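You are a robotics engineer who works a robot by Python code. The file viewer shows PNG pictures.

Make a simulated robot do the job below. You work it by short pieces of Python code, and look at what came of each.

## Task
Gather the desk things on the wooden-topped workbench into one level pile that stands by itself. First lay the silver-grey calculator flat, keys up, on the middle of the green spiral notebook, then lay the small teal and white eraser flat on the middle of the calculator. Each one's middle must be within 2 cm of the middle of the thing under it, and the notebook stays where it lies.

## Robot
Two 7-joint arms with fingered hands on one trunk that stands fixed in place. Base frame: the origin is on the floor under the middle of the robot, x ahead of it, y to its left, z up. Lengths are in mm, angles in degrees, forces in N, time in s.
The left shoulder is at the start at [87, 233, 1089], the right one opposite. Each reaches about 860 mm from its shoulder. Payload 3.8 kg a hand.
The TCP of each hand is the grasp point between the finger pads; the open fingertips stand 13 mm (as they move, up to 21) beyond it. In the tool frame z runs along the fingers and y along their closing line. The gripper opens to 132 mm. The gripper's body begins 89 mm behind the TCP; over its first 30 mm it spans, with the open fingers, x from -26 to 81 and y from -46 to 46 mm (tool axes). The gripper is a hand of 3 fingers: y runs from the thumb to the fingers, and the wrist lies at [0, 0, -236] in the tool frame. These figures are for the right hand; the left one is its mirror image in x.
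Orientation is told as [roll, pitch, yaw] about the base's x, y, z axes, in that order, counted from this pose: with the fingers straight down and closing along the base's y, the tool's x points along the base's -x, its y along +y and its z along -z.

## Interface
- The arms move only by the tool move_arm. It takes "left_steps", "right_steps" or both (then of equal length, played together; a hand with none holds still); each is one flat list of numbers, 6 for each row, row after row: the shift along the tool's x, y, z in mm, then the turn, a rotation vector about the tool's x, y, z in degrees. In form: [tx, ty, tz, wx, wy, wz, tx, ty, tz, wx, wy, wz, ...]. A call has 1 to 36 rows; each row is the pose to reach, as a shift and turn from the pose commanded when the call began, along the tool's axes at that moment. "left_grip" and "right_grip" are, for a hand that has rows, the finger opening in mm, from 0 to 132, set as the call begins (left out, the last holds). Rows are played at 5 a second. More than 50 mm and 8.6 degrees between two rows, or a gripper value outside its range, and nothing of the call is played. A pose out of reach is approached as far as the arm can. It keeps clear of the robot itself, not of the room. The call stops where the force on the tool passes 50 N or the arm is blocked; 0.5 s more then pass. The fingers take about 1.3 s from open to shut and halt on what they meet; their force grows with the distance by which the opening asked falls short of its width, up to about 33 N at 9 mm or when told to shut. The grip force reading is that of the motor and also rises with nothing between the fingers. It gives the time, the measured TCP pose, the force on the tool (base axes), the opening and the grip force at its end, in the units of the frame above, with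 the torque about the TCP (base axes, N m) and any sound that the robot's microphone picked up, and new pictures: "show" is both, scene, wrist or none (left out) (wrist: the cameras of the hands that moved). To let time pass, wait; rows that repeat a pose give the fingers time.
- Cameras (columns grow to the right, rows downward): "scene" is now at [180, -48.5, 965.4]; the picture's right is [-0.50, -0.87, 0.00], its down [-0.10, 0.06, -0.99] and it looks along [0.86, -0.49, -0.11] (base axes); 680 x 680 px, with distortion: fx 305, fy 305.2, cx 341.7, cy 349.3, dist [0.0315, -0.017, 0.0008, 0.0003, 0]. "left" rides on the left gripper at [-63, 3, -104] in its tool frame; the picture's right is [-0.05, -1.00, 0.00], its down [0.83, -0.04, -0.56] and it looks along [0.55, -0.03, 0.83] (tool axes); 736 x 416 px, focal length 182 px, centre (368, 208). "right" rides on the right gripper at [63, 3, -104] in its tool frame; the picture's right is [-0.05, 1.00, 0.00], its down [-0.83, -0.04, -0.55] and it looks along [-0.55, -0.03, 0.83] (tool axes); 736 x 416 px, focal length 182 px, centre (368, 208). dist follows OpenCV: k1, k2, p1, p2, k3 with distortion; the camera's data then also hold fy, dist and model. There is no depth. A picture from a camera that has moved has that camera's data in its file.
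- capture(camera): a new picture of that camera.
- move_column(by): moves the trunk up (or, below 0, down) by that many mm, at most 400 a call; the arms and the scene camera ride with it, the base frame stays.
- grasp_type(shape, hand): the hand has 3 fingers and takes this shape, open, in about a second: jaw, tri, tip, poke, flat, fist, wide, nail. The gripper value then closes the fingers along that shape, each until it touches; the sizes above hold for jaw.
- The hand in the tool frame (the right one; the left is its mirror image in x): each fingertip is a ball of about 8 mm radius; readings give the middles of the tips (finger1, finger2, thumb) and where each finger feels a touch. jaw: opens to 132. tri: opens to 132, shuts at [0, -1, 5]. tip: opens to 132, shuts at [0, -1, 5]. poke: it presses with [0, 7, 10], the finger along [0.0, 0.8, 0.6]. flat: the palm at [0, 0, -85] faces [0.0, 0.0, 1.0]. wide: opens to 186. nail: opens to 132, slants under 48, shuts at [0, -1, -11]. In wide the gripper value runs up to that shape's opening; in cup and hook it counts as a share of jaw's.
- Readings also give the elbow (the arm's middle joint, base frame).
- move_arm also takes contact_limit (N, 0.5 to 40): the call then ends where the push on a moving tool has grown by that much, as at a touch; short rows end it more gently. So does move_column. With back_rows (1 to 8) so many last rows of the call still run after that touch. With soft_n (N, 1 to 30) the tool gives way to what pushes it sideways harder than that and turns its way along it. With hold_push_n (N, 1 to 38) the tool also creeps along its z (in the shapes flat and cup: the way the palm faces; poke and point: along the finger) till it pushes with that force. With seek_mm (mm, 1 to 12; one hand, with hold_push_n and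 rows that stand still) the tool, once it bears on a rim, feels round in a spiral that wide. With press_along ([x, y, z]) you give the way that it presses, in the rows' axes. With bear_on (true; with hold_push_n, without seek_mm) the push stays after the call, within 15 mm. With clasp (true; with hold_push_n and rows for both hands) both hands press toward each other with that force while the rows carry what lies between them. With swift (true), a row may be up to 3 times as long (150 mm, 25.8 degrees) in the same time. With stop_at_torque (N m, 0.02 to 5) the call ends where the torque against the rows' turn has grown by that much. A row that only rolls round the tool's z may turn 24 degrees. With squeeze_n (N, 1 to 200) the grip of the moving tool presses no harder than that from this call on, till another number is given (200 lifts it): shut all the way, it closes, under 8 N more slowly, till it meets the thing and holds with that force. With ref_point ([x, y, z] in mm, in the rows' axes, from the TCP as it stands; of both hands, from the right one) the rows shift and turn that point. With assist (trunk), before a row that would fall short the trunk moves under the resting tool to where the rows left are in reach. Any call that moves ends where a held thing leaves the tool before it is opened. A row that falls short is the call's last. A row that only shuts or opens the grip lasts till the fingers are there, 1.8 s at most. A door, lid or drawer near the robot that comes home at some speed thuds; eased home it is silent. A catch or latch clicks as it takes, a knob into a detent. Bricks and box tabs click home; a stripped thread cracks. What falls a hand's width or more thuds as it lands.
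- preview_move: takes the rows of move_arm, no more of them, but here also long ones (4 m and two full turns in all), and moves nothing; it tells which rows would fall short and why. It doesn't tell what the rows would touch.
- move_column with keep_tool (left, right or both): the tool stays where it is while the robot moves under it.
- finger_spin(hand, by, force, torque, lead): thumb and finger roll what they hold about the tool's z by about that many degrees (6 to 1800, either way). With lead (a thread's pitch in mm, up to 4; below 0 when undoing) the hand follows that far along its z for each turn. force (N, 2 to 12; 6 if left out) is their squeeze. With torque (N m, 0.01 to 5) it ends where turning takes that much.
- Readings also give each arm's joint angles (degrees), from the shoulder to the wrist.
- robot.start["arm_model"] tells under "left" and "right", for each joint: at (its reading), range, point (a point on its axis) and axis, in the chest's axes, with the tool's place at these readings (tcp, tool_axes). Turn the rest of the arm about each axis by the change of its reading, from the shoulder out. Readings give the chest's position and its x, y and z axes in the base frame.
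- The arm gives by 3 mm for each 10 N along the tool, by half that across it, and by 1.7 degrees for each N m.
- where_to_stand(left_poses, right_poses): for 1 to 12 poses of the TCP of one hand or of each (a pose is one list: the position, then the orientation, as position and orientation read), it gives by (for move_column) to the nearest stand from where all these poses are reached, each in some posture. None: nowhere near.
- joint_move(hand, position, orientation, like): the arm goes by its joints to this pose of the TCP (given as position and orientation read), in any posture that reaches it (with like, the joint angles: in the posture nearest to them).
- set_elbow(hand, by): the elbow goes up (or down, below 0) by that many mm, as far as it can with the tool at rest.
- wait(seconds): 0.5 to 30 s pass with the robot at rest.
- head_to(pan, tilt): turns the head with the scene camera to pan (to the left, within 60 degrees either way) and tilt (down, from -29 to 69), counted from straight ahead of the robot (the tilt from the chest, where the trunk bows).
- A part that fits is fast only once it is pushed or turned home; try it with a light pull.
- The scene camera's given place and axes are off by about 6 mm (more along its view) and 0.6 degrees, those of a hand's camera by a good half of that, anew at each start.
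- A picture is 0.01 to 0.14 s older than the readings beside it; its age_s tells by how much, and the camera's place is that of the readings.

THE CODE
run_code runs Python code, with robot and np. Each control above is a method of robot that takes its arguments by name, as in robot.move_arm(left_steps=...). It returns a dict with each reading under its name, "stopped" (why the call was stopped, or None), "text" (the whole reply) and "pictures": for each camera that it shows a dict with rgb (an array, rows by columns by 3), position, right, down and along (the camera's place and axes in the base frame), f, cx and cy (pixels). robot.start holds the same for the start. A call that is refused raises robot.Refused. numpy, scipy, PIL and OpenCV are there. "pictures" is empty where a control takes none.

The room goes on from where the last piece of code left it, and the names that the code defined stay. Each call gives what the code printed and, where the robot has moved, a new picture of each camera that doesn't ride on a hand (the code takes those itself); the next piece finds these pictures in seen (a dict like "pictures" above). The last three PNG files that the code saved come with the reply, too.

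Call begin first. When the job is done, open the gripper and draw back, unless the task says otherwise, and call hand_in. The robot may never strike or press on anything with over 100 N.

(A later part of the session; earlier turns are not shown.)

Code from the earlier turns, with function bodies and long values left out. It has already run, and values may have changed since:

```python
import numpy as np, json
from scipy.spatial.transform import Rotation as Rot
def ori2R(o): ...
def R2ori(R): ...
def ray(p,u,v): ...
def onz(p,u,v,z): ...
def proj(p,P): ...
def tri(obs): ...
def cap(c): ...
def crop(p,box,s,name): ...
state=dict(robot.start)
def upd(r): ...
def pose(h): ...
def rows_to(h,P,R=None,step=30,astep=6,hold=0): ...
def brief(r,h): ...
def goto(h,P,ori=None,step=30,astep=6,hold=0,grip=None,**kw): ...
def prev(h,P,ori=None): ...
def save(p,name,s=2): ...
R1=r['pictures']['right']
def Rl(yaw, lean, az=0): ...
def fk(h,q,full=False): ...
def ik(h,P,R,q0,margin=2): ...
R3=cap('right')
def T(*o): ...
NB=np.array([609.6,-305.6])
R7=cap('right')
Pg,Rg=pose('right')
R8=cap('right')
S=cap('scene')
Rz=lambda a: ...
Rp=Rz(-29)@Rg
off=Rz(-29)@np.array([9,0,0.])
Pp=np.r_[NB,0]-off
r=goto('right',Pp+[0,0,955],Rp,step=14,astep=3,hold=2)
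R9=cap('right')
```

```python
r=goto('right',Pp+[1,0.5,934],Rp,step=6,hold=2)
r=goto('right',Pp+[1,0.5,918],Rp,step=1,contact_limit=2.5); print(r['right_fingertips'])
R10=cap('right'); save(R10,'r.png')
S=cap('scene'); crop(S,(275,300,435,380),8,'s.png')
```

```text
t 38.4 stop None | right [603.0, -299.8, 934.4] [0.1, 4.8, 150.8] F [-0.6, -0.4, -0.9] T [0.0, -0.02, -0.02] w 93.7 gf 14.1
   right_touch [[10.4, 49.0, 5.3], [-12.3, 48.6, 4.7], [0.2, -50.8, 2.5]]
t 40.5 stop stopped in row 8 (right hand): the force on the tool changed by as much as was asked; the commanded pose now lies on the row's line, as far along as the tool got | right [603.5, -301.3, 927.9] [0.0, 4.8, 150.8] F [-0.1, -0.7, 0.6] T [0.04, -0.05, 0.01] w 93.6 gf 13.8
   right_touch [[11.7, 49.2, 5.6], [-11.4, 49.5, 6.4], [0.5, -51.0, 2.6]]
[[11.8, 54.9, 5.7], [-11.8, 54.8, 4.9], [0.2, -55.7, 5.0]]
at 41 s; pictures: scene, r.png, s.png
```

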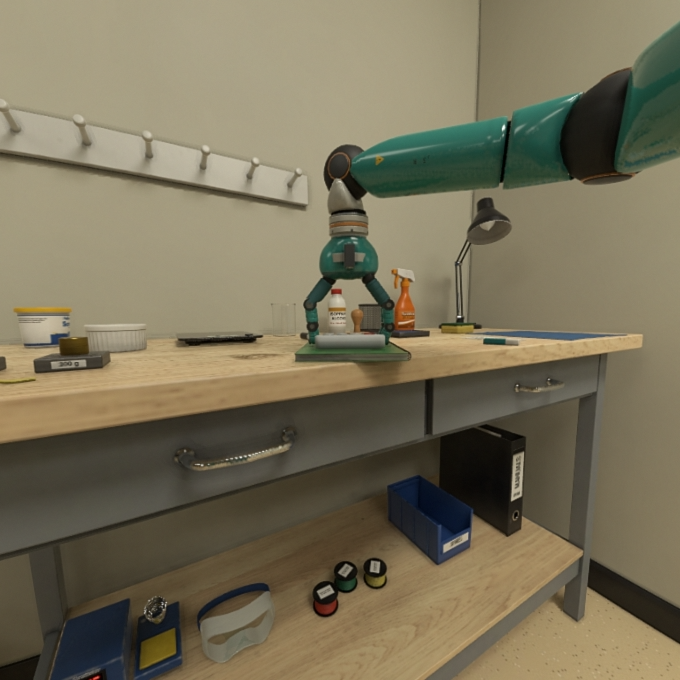

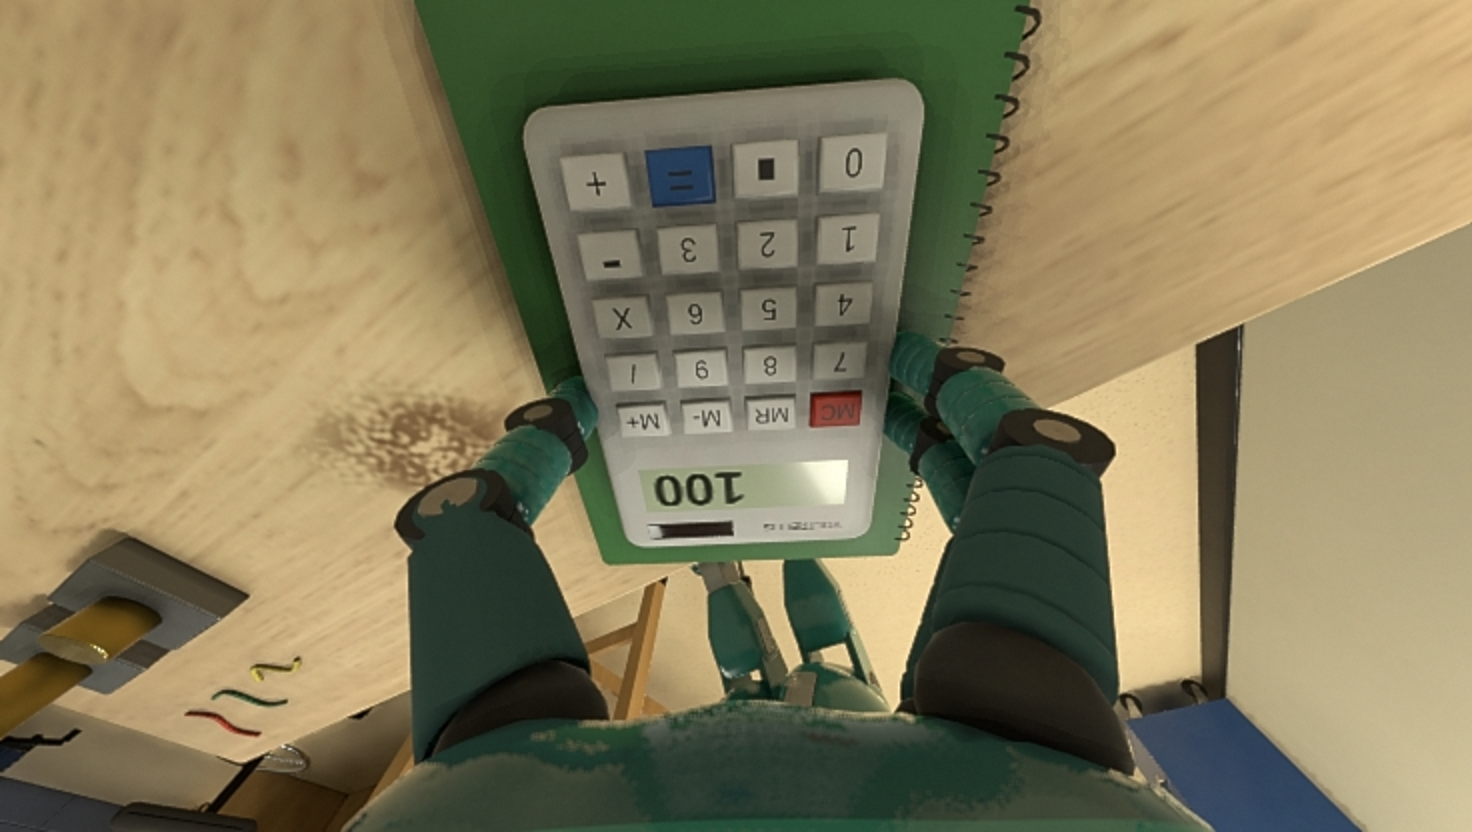

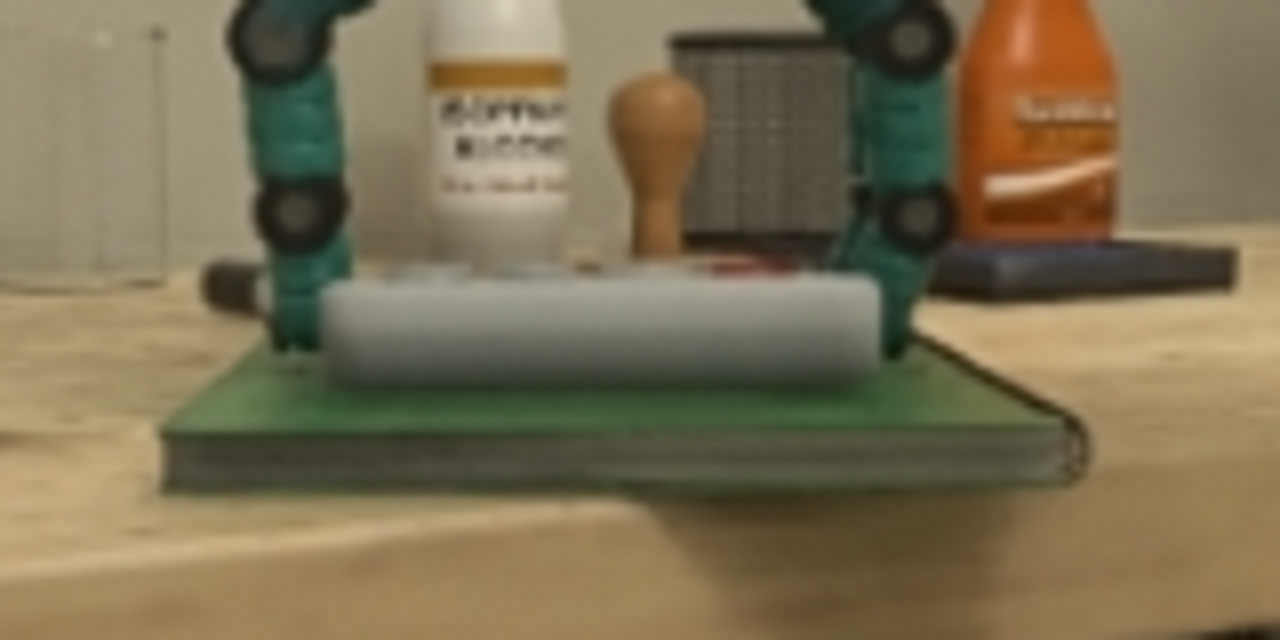

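```python
r=upd(robot.move_arm(right_steps=[0]*6*4,right_grip=110)); brief(r,'right'); print(r['right_fingertips'])
P,R=pose('right')
r=goto('right',P+[0,0,30],R,step=4)
r=goto('right',[620,-310,1020],Rz(-29)@Rl(180,22),step=20,astep=5,hold=2)
R11=cap('right'); save(R11,'r.png')
```

```text
t 42.5 stop None | right [603.6, -301.3, 927.9] [0.0, 4.8, 150.8] F [-0.4, 0.4, 0.2] T [0.02, 0.0, 0.01] w 108.5 gf 0.1
[[12.0, 62.8, 5.3], [-12.2, 62.4, 4.8], [0.0, -64.0, 3.3]]
t 44.4 stop None | right [602.8, -302.2, 959.1] [0.0, 4.8, 150.8] F [-0.2, 0.7, -0.2] T [-0.05, 0.01, -0.04] w 108.5 gf 0.0
t 45.7 stop None | right [621.7, -310.2, 1020.6] [-0.4, 21.8, 150.8] F [0.4, -0.1, -0.7] T [0.02, -0.01, 0.01] w 108.5 gf 0.1
at 46 s; pictures: scene, r.png
```

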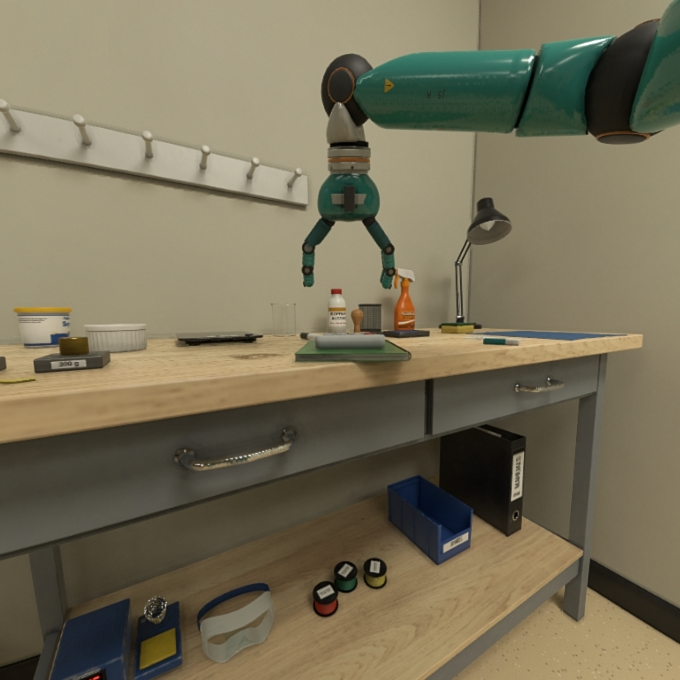

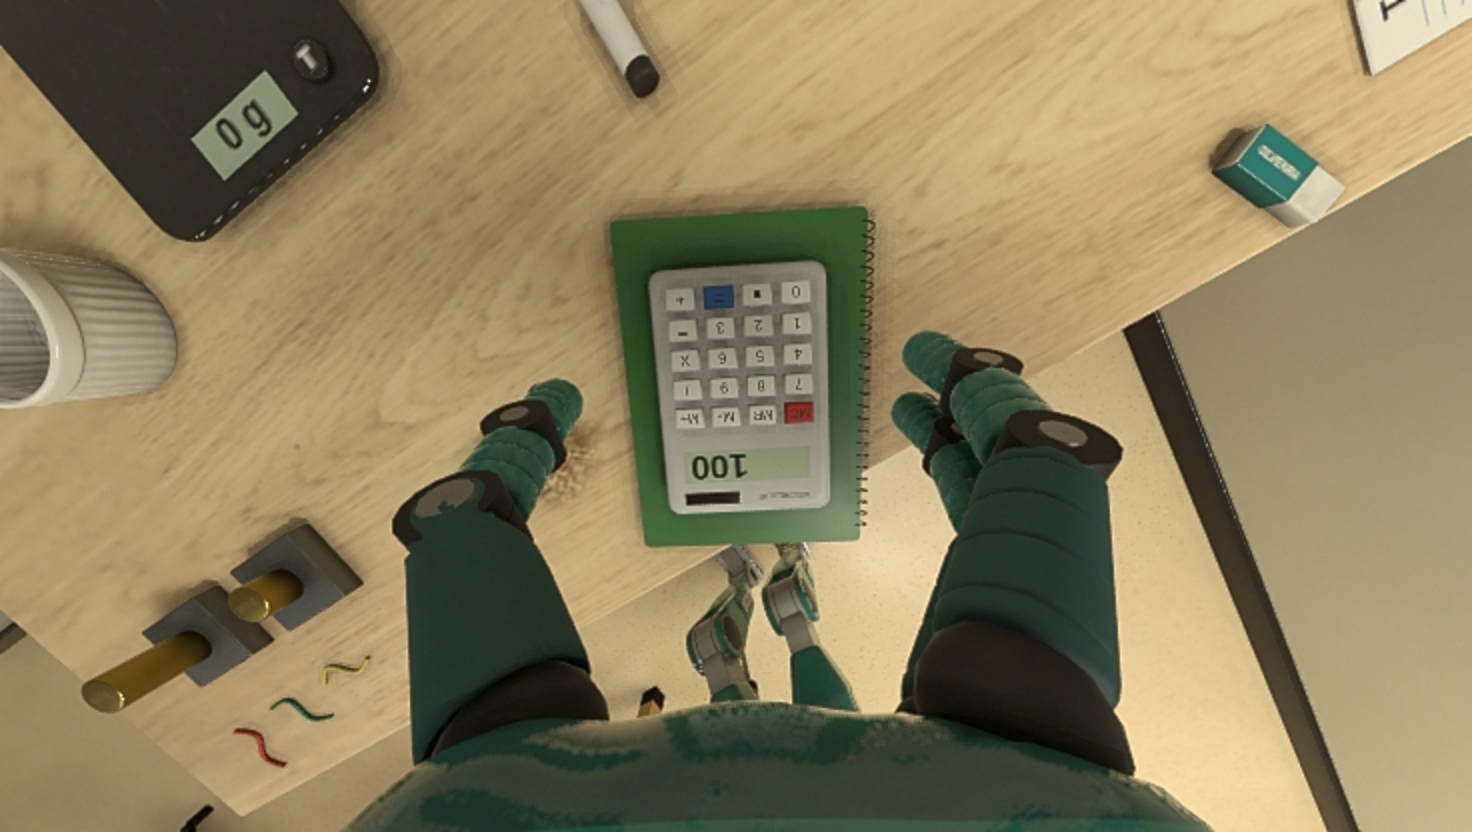

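```python
nb=np.array([onz(R11,u/2,v/2,910) for u,v in [(610,221),(866,206),(859,540),(645,547)]]); print(nb.round(1),nb.mean(0))
ca=np.array([onz(R11,u/2,v/2,z) for u,v,z in [(648,270,921),(827,260,921),(829,507,930),(669,514,930)]]); print(ca.round(1),ca.mean(0))
Rv=Rz(29)@Rl(180,15)
prev('right',[560,-600,1000],R2ori(Rv))
r=goto('right',[560,-520,1010],Rz(10)@Rl(180,18),hold=2,grip=70); R12=cap('right'); save(R12,'r1.png')
r=goto('right',[560,-612,985],Rv,hold=2); R13=cap('right'); save(R13,'r2.png'); print(state['right_joint angles'])
```

```text
[[ 737.2 -291.8  910. ]
 [ 664.5 -421.2  910. ]
 [ 480.7 -319.   910. ]
 [ 553.  -188.4  910. ]] [ 608.84966462 -305.08478475  910.        ]
[[ 699.9 -296.7  921. ]
 [ 650.4 -385.3  921. ]
 [ 523.6 -314.2  930. ]
 [ 571.3 -226.3  930. ]] [ 611.30410466 -305.61538903  925.5       ]
every row is in reach
right fingertips at the last pose, as now bent (base frame): [[601.0, -647.0, 998.0], [581.0, -659.0, 992.0], [529.0, -542.0, 995.0]]
t 47.8 stop None | right [560.0, -519.1, 1009.5] [0.1, 18.0, -169.8] F [-0.4, -0.4, 0.1] T [0.01, 0.0, 0.03] w 69.9 gf 0.0
t 49.2 stop None | right [558.6, -611.8, 983.6] [0.0, 14.8, -151.1] F [-0.6, -0.5, -0.6] T [-0.02, -0.02, 0.02] w 70.0 gf 0.1
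[108.0, 91.2, -72.3, 44.2, -73.1, 91.7, -138.3]
at 49 s; pictures: scene, r1.png, r2.png
```

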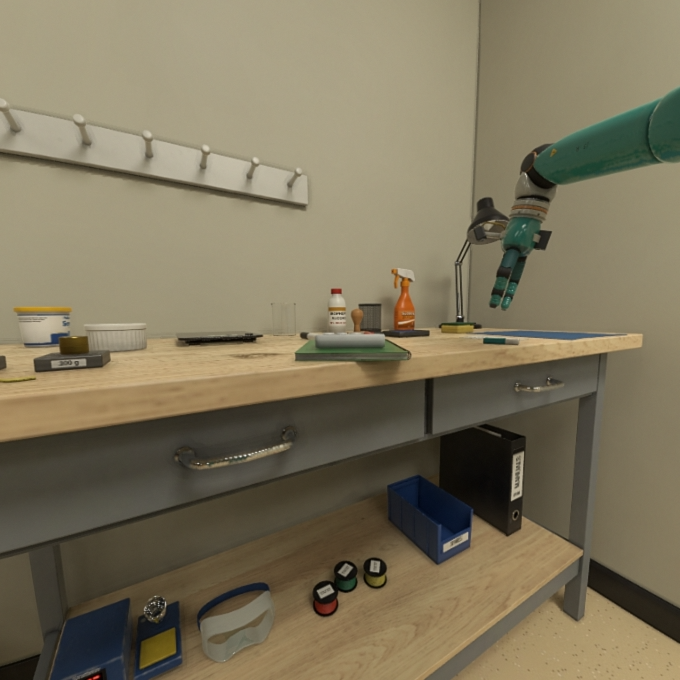

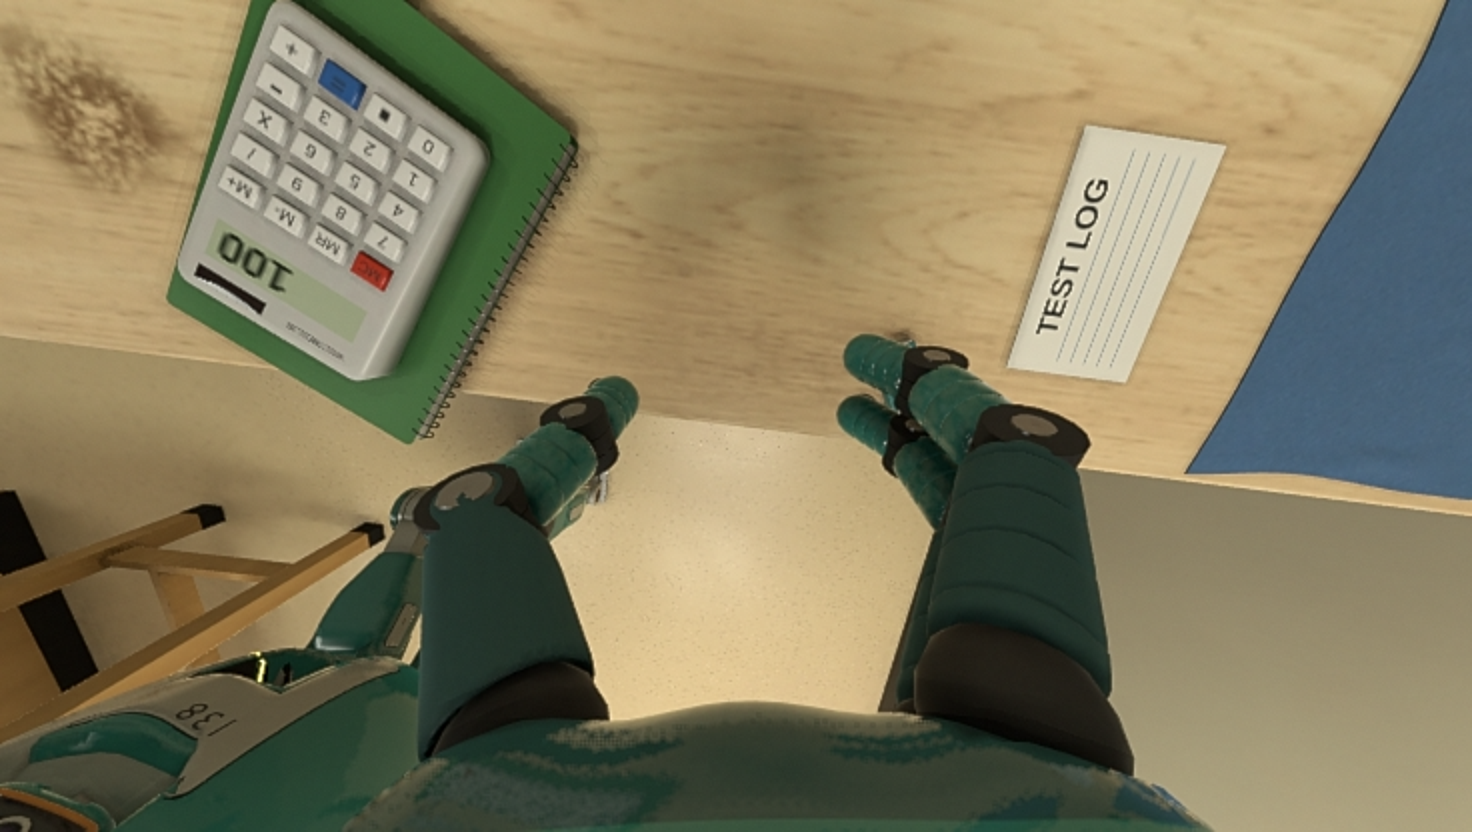

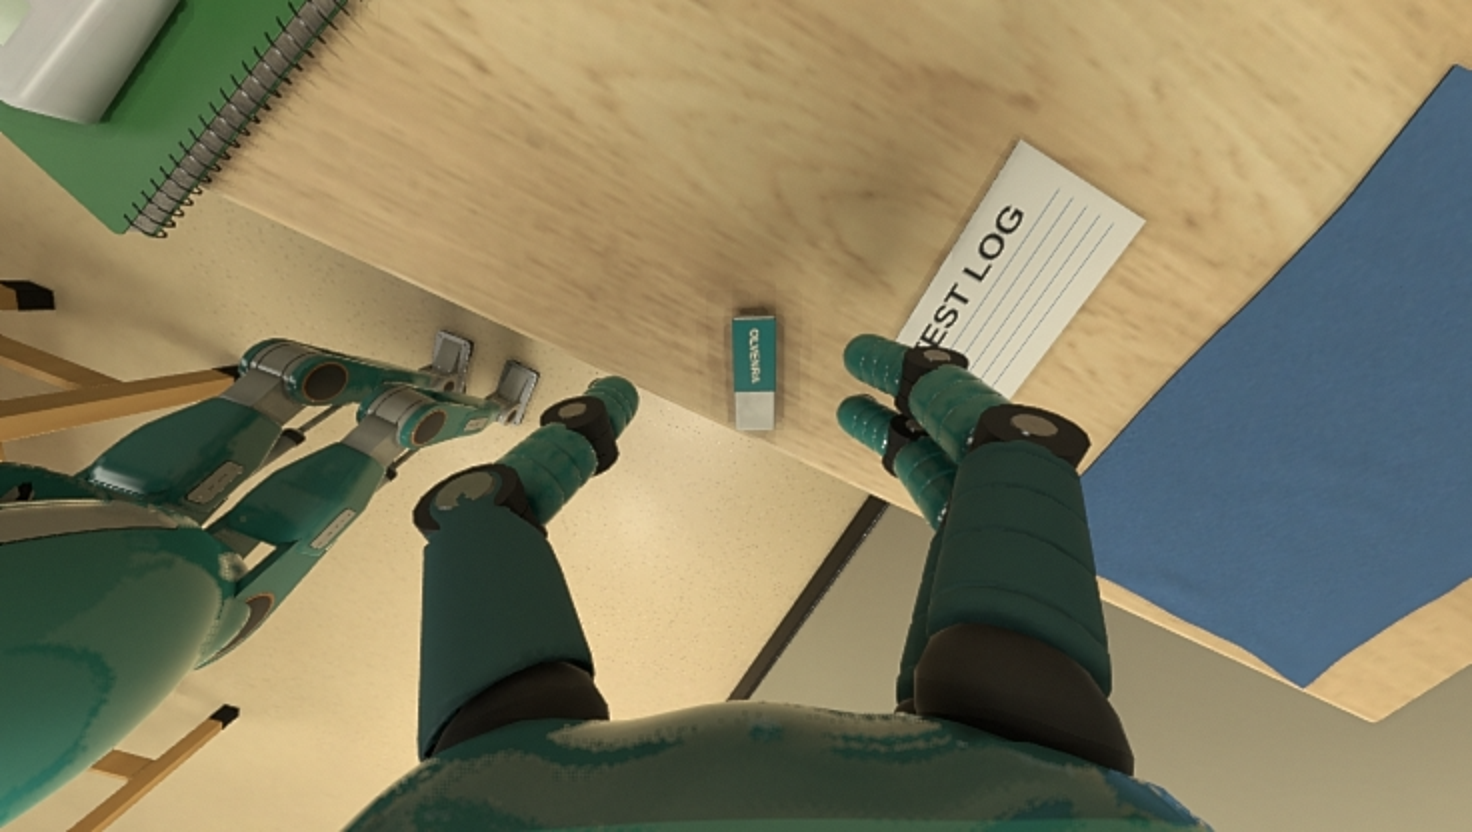

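```python
print('teal far right',T((R13,775,316),(R11,1268,124),(R3,1271,424),(R1,431,356)))
print('teal far left',T((R13,733,317),(R11,1235,163),(R3,1232,440),(R1,448,343)))
print('white right',T((R13,773,429),(R11,1345,187),(R3,1293,511),(R1,367,299)))
ec=np.array([onz(R13,u/2,v/2,912) for u,v in [(733,316),(775,316),(773,429),(737,430)]]); print(ec.round(1),ec.mean(0))
print('red',T((R11,799,412),(R12,372,271),(R10,835,409)))
print('blue',T((R11,718,297),(R12,341,84),(R10,680,176)))
print('5',T((R11,760,356),(R12,355,182),(R10,768,308)))
print('M+',T((R11,690,419),(R12,240,188),(R10,643,419)))
crop(R13,(350,145,405,225),10,'e.png')
crop(R11,(595,50,685,125),10,'e2.png')
S=cap('scene'); crop(S,(470,325,530,355),16,'s.png')
```

```text
teal far right (array([ 587.6, -618.2,  910.6]), [0.6, 1.9, 1.6, 1.0])
teal far left (array([ 577.6, -599.5,  908.6]), [0.5, 2.1, 1.9, 2.0])
white right (array([ 533. , -645.4,  910.6]), [0.8, 0.2, 1.0, 1.1])
[[ 577.9 -599.6  912. ]
 [ 587.1 -618.4  912. ]
 [ 533.2 -645.8  912. ]
 [ 523.9 -628.2  912. ]] [ 555.54772646 -623.00678253  912.        ]
red (array([ 585.4, -328.3,  930.5]), [0.0, 0.9, 1.0])
blue (array([ 665.5, -322.7,  926.5]), [0.1, 0.9, 0.9])
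5 (array([ 625.3, -325.7,  929.7]), [0.2, 0.8, 0.7])
M+ (array([ 615.9, -272. ,  931.5]), [0.3, 0.5, 0.3])
at 49 s; pictures: e.png, e2.png, s.png
```

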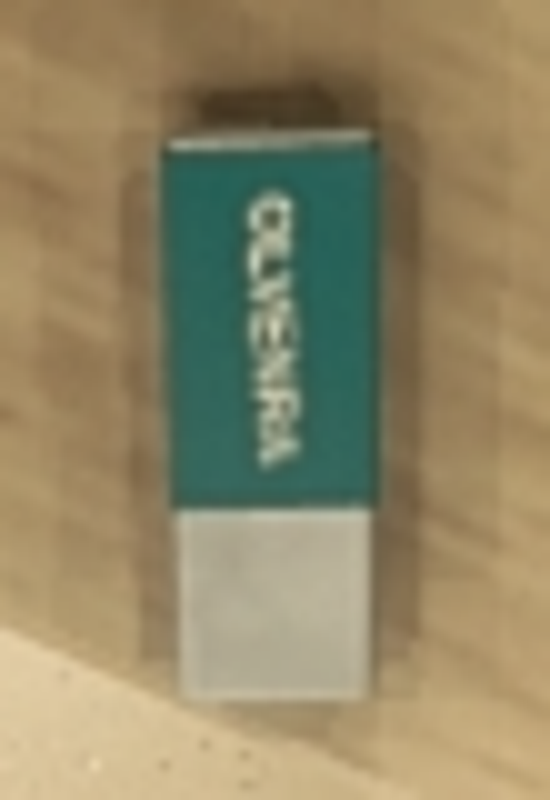

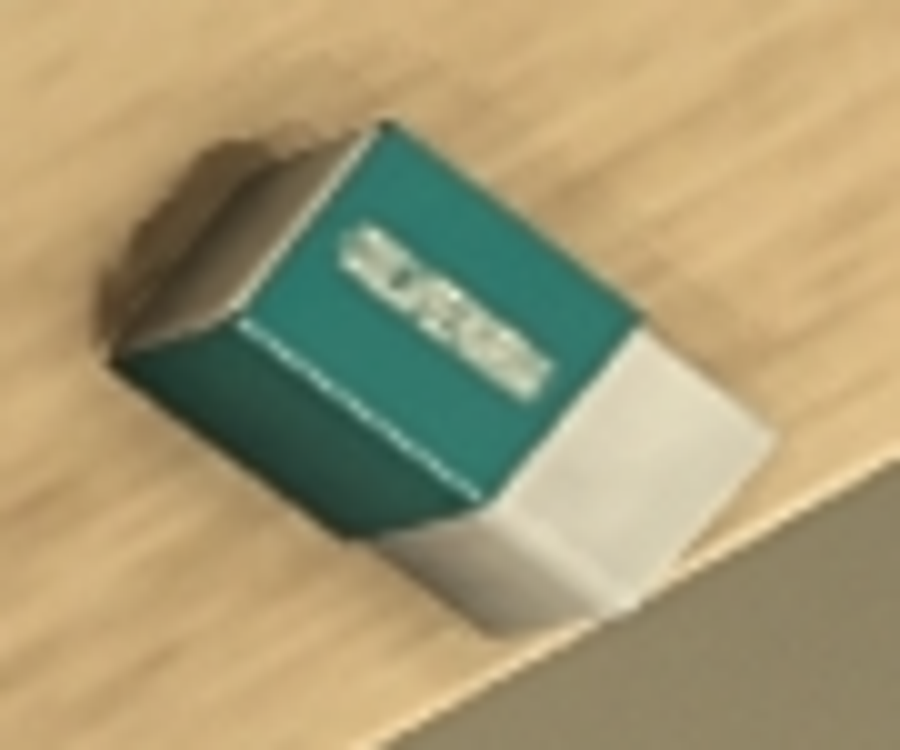

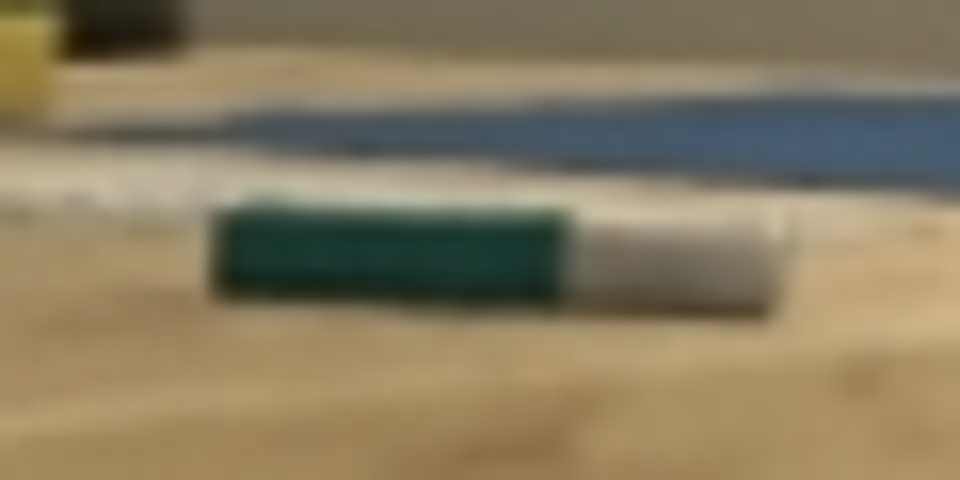

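```python
Re=Rl(180+27.4,0)
prev('right',[555.5,-623,945],R2ori(Re))
r=goto('right',[555.5,-623,945],Re,step=12,astep=4,hold=2); print(state['right_joint angles'])
for g in (30,20,14,42):
    r=upd(robot.move_arm(right_steps=[0]*6*3,right_grip=g)); print(g,r['right_width'],r['right_fingertips'],r['right_position'])
R14=cap('right'); save(R14,'r.png')
```

```text
every row is in reach
right fingertips at the last pose, as now bent (base frame): [[586.0, -656.0, 941.0], [565.0, -667.0, 941.0], [536.0, -584.0, 942.0]]
t 50.5 stop None | right [556.9, -621.1, 946.1] [0.2, 0.0, -152.5] F [-0.1, 0.2, 0.1] T [0.01, -0.01, 0.01] w 70.0 gf 0.1
[110.6, 78.4, -78.2, 28.1, -83.7, 97.8, -142.2]
30 28.9 [[12.0, 23.1, 5.2], [-11.3, 22.3, 5.3], [0.2, -23.9, 4.7]] [557.1, -621.2, 946.2]
20 19.7 [[12.5, 17.9, 4.6], [-12.9, 18.0, 5.3], [0.3, -19.0, 3.8]] [557.2, -621.2, 946.2]
14 13.5 [[11.7, 13.6, 5.1], [-11.9, 14.8, 5.0], [-0.2, -16.0, 4.1]] [557.2, -621.2, 946.2]
42 41.4 [[11.5, 28.4, 5.6], [-11.8, 28.3, 4.3], [0.2, -29.3, 4.6]] [557.2, -621.2, 946.2]
at 56 s; pictures: scene, r.png
```

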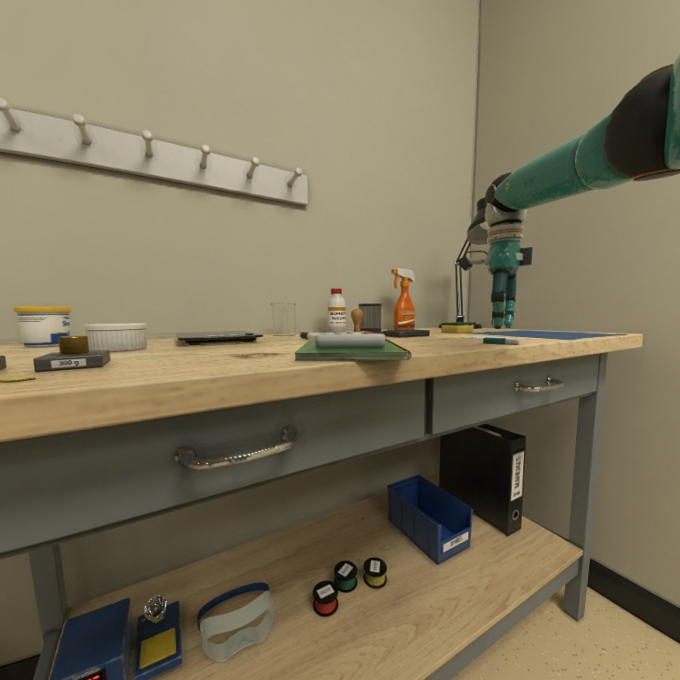

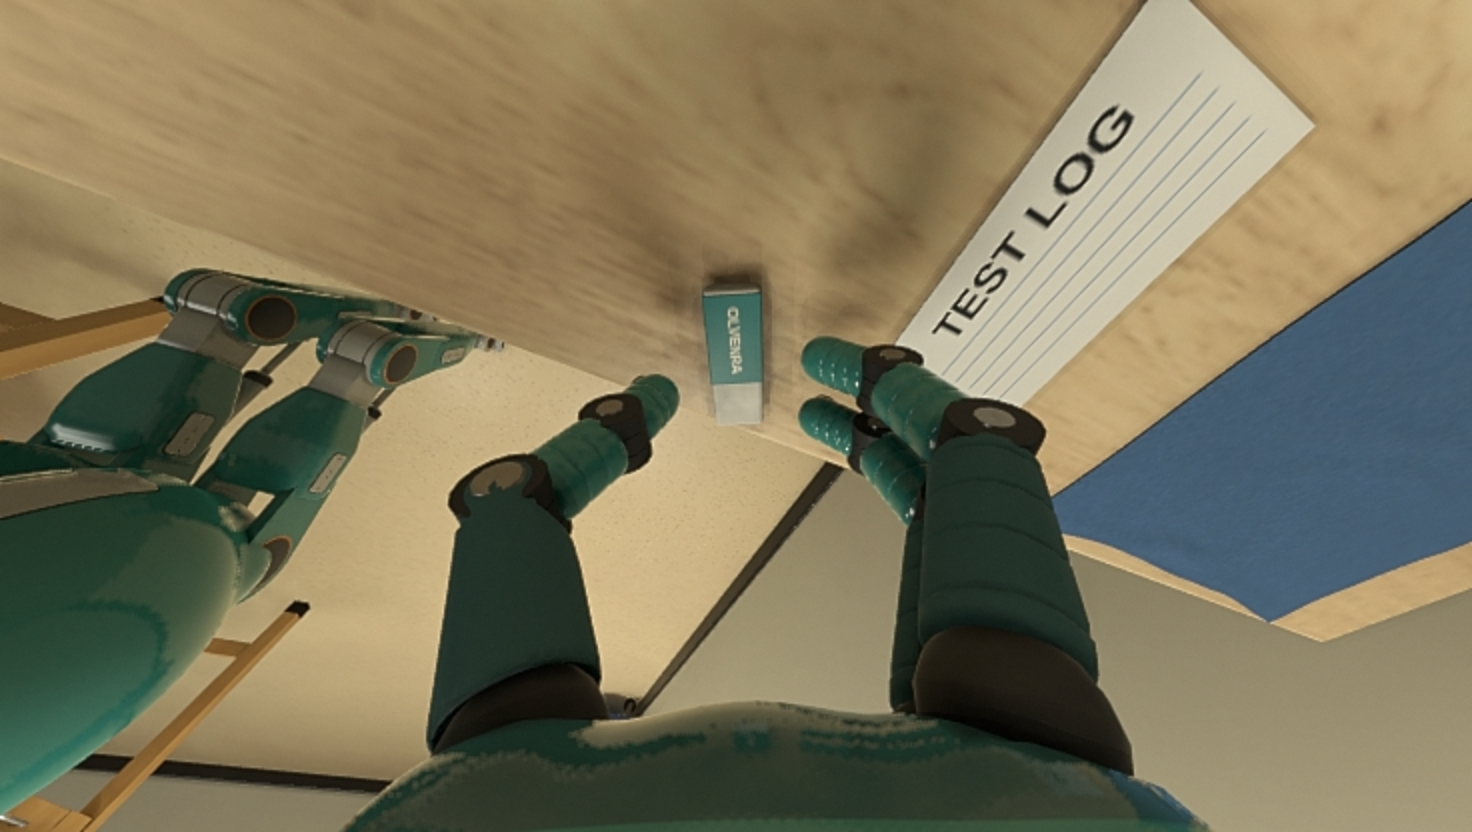

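```python
ec=np.array([onz(R14,u/2,v/2,911.5) for u,v in [(703,293),(761,290),(762,423),(717,425)]]); print(ec.round(1),ec.mean(0))
E=ec.mean(0); d=(ec[0]+ec[1]-ec[2]-ec[3]); ang=np.degrees(np.arctan2(d[1],d[0])); print(ang)
Re=Rl(180+ang,0)
r=goto('right',[E[0],E[1],924],Re,step=6,hold=2)
r=goto('right',[E[0],E[1],909],Re,step=1,contact_limit=2.5); print(r['right_fingertips'])
R15=cap('right'); save(R15,'r.png')
```

```text
[[ 575.9 -600.5  911.5]
 [ 585.7 -619.5  911.5]
 [ 532.8 -646.6  911.5]
 [ 523.3 -628.3  911.5]] [ 554.39677805 -623.73661914  911.5       ]
27.43456694612579
t 57.3 stop None | right [553.9, -624.9, 924.3] [-0.3, -0.2, -152.5] F [-0.7, 0.6, 0.4] T [0.03, -0.01, 0.0] w 41.5 gf 0.3
t 60.5 stop stopped in row 14 (right hand): the force on the tool changed by as much as was asked; the commanded pose now lies on the row's line, as far along as the tool got | right [553.2, -623.6, 915.2] [0.1, -0.1, -152.7] F [1.0, -0.3, 0.8] T [0.01, 0.03, 0.02] w 41.8 gf 0.2
[[11.5, 28.4, 5.6], [-11.8, 28.3, 4.3], [0.2, -29.3, 4.6]]
at 61 s; pictures: scene, r.png
```

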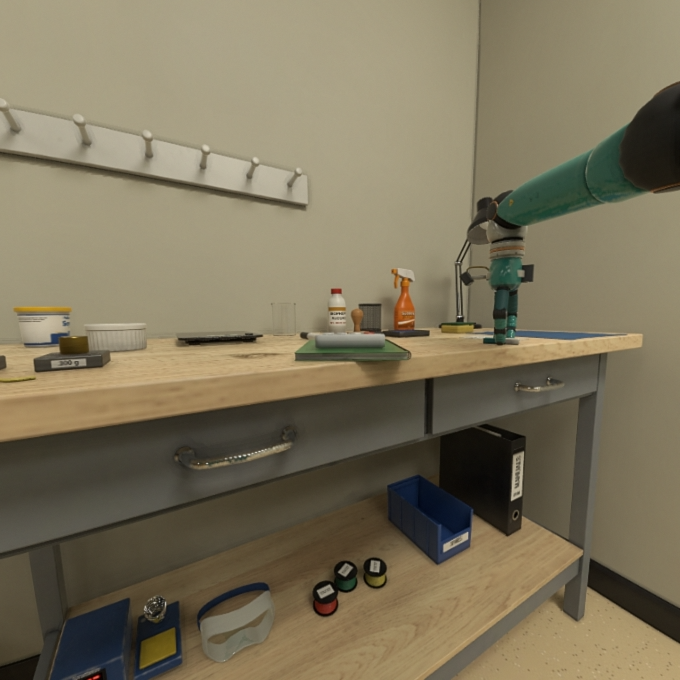

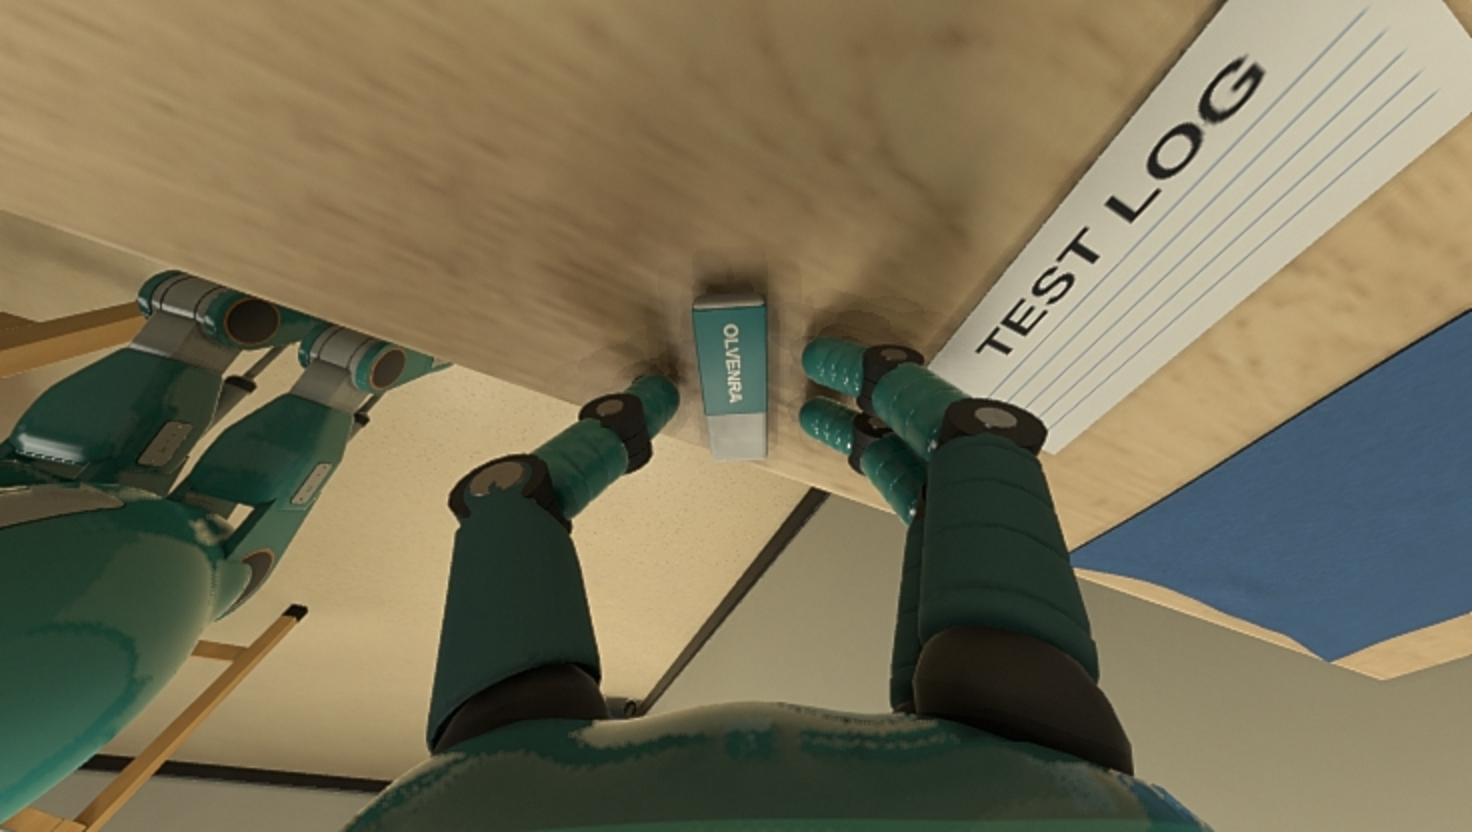

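```python
r=upd(robot.move_arm(right_steps=[0,-1.5,-1.0,0,0,0]*2,right_grip=30)); brief(r,'right')
r=upd(robot.move_arm(right_steps=[0]*6*8,right_grip=0,squeeze_n=7)); brief(r,'right'); print(r['right_fingertips'])
R16=cap('right'); save(R16,'r.png')
S=cap('scene'); crop(S,(470,315,530,355),16,'s.png')
```

```text
t 61.4 stop None | right [552.2, -622.7, 914.2] [0.0, -0.2, -152.7] F [-1.0, 0.1, 0.5] T [0.02, 0.03, -0.02] w 29.7 gf 0.0
t 63.7 stop None | right [552.3, -622.7, 914.5] [0.0, -0.1, -152.6] F [-0.8, 0.4, -0.2] T [0.0, 0.01, -0.03] w 19.3 gf 7.7
   right_touch [[10.8, 10.9, 4.9], [-11.9, 11.1, 5.4], [-0.7, -11.5, 4.2]]
[[11.7, 16.2, 5.6], [-11.4, 18.0, 5.5], [0.1, -17.1, 4.6]]
at 64 s; pictures: scene, r.png, s.png
```

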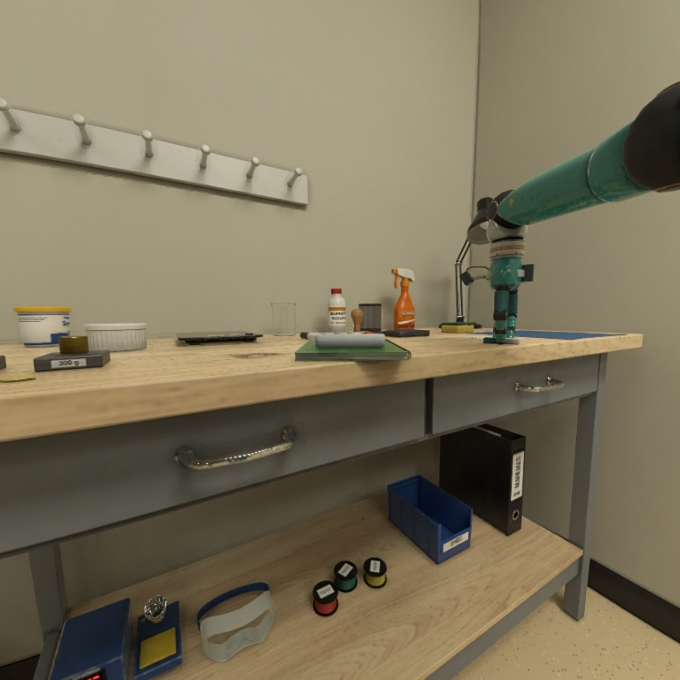

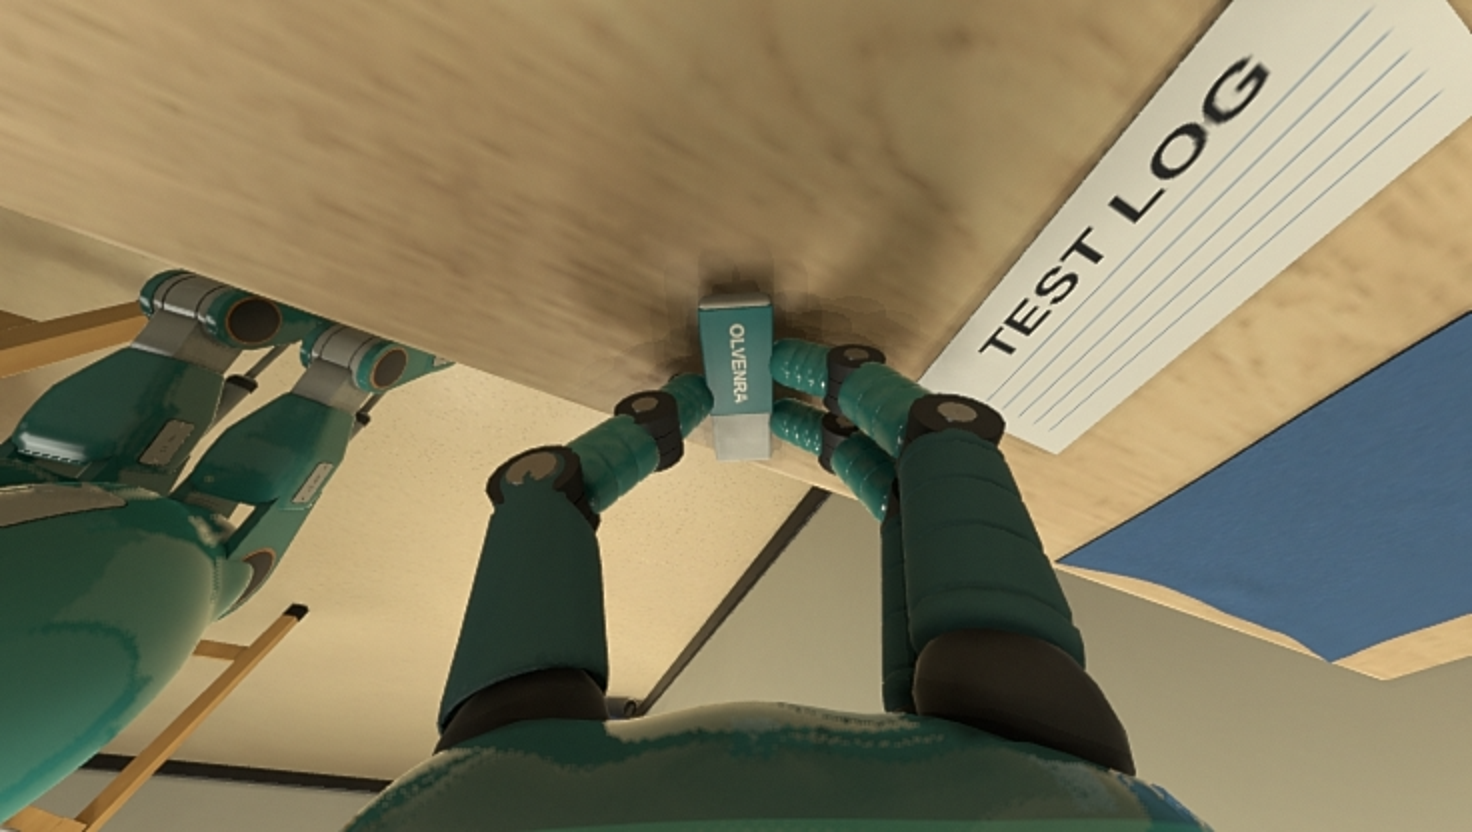

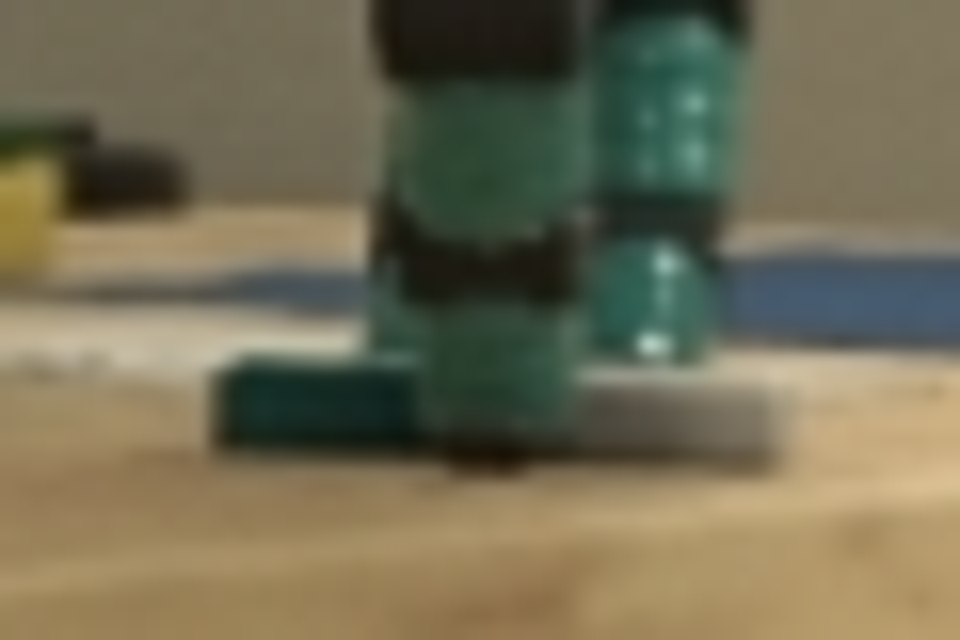

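```python
Pe,Rge=pose('right')
ec=np.array([onz(R16,u/2,v/2,911.5) for u,v in [(698,309),(773,306),(770,458),(718,459)]]); print(ec.round(1),ec.mean(0)); eoff=Rge.T@(ec.mean(0)-Pe); print(eoff)
r=goto('right',Pe+[0,0,20],Rge,step=4,hold=2); print(r['right_fingertips'])
R17=cap('right'); save(R17,'r.png')
S=cap('scene'); crop(S,(470,315,530,355),16,'s.png')
```

```text
[[ 575.4 -600.5  911.5]
 [ 585.3 -620.3  911.5]
 [ 533.1 -646.3  911.5]
 [ 524.4 -628.3  911.5]] [ 554.53081027 -623.82660564  911.5       ]
[1.46731777 2.02683623 2.99744361]
t 65.2 stop None | right [551.8, -625.5, 935.5] [0.0, -0.1, -152.6] F [0.8, -0.5, -0.4] T [-0.02, -0.02, 0.02] w 19.3 gf 7.2
   right_touch [[11.3, 10.7, 4.6], [-11.4, 11.2, 4.8], [-0.3, -10.4, 3.7]]
[[11.7, 16.2, 5.6], [-11.4, 18.0, 5.5], [0.1, -17.1, 4.6]]
at 65 s; pictures: scene, r.png, s.png
```

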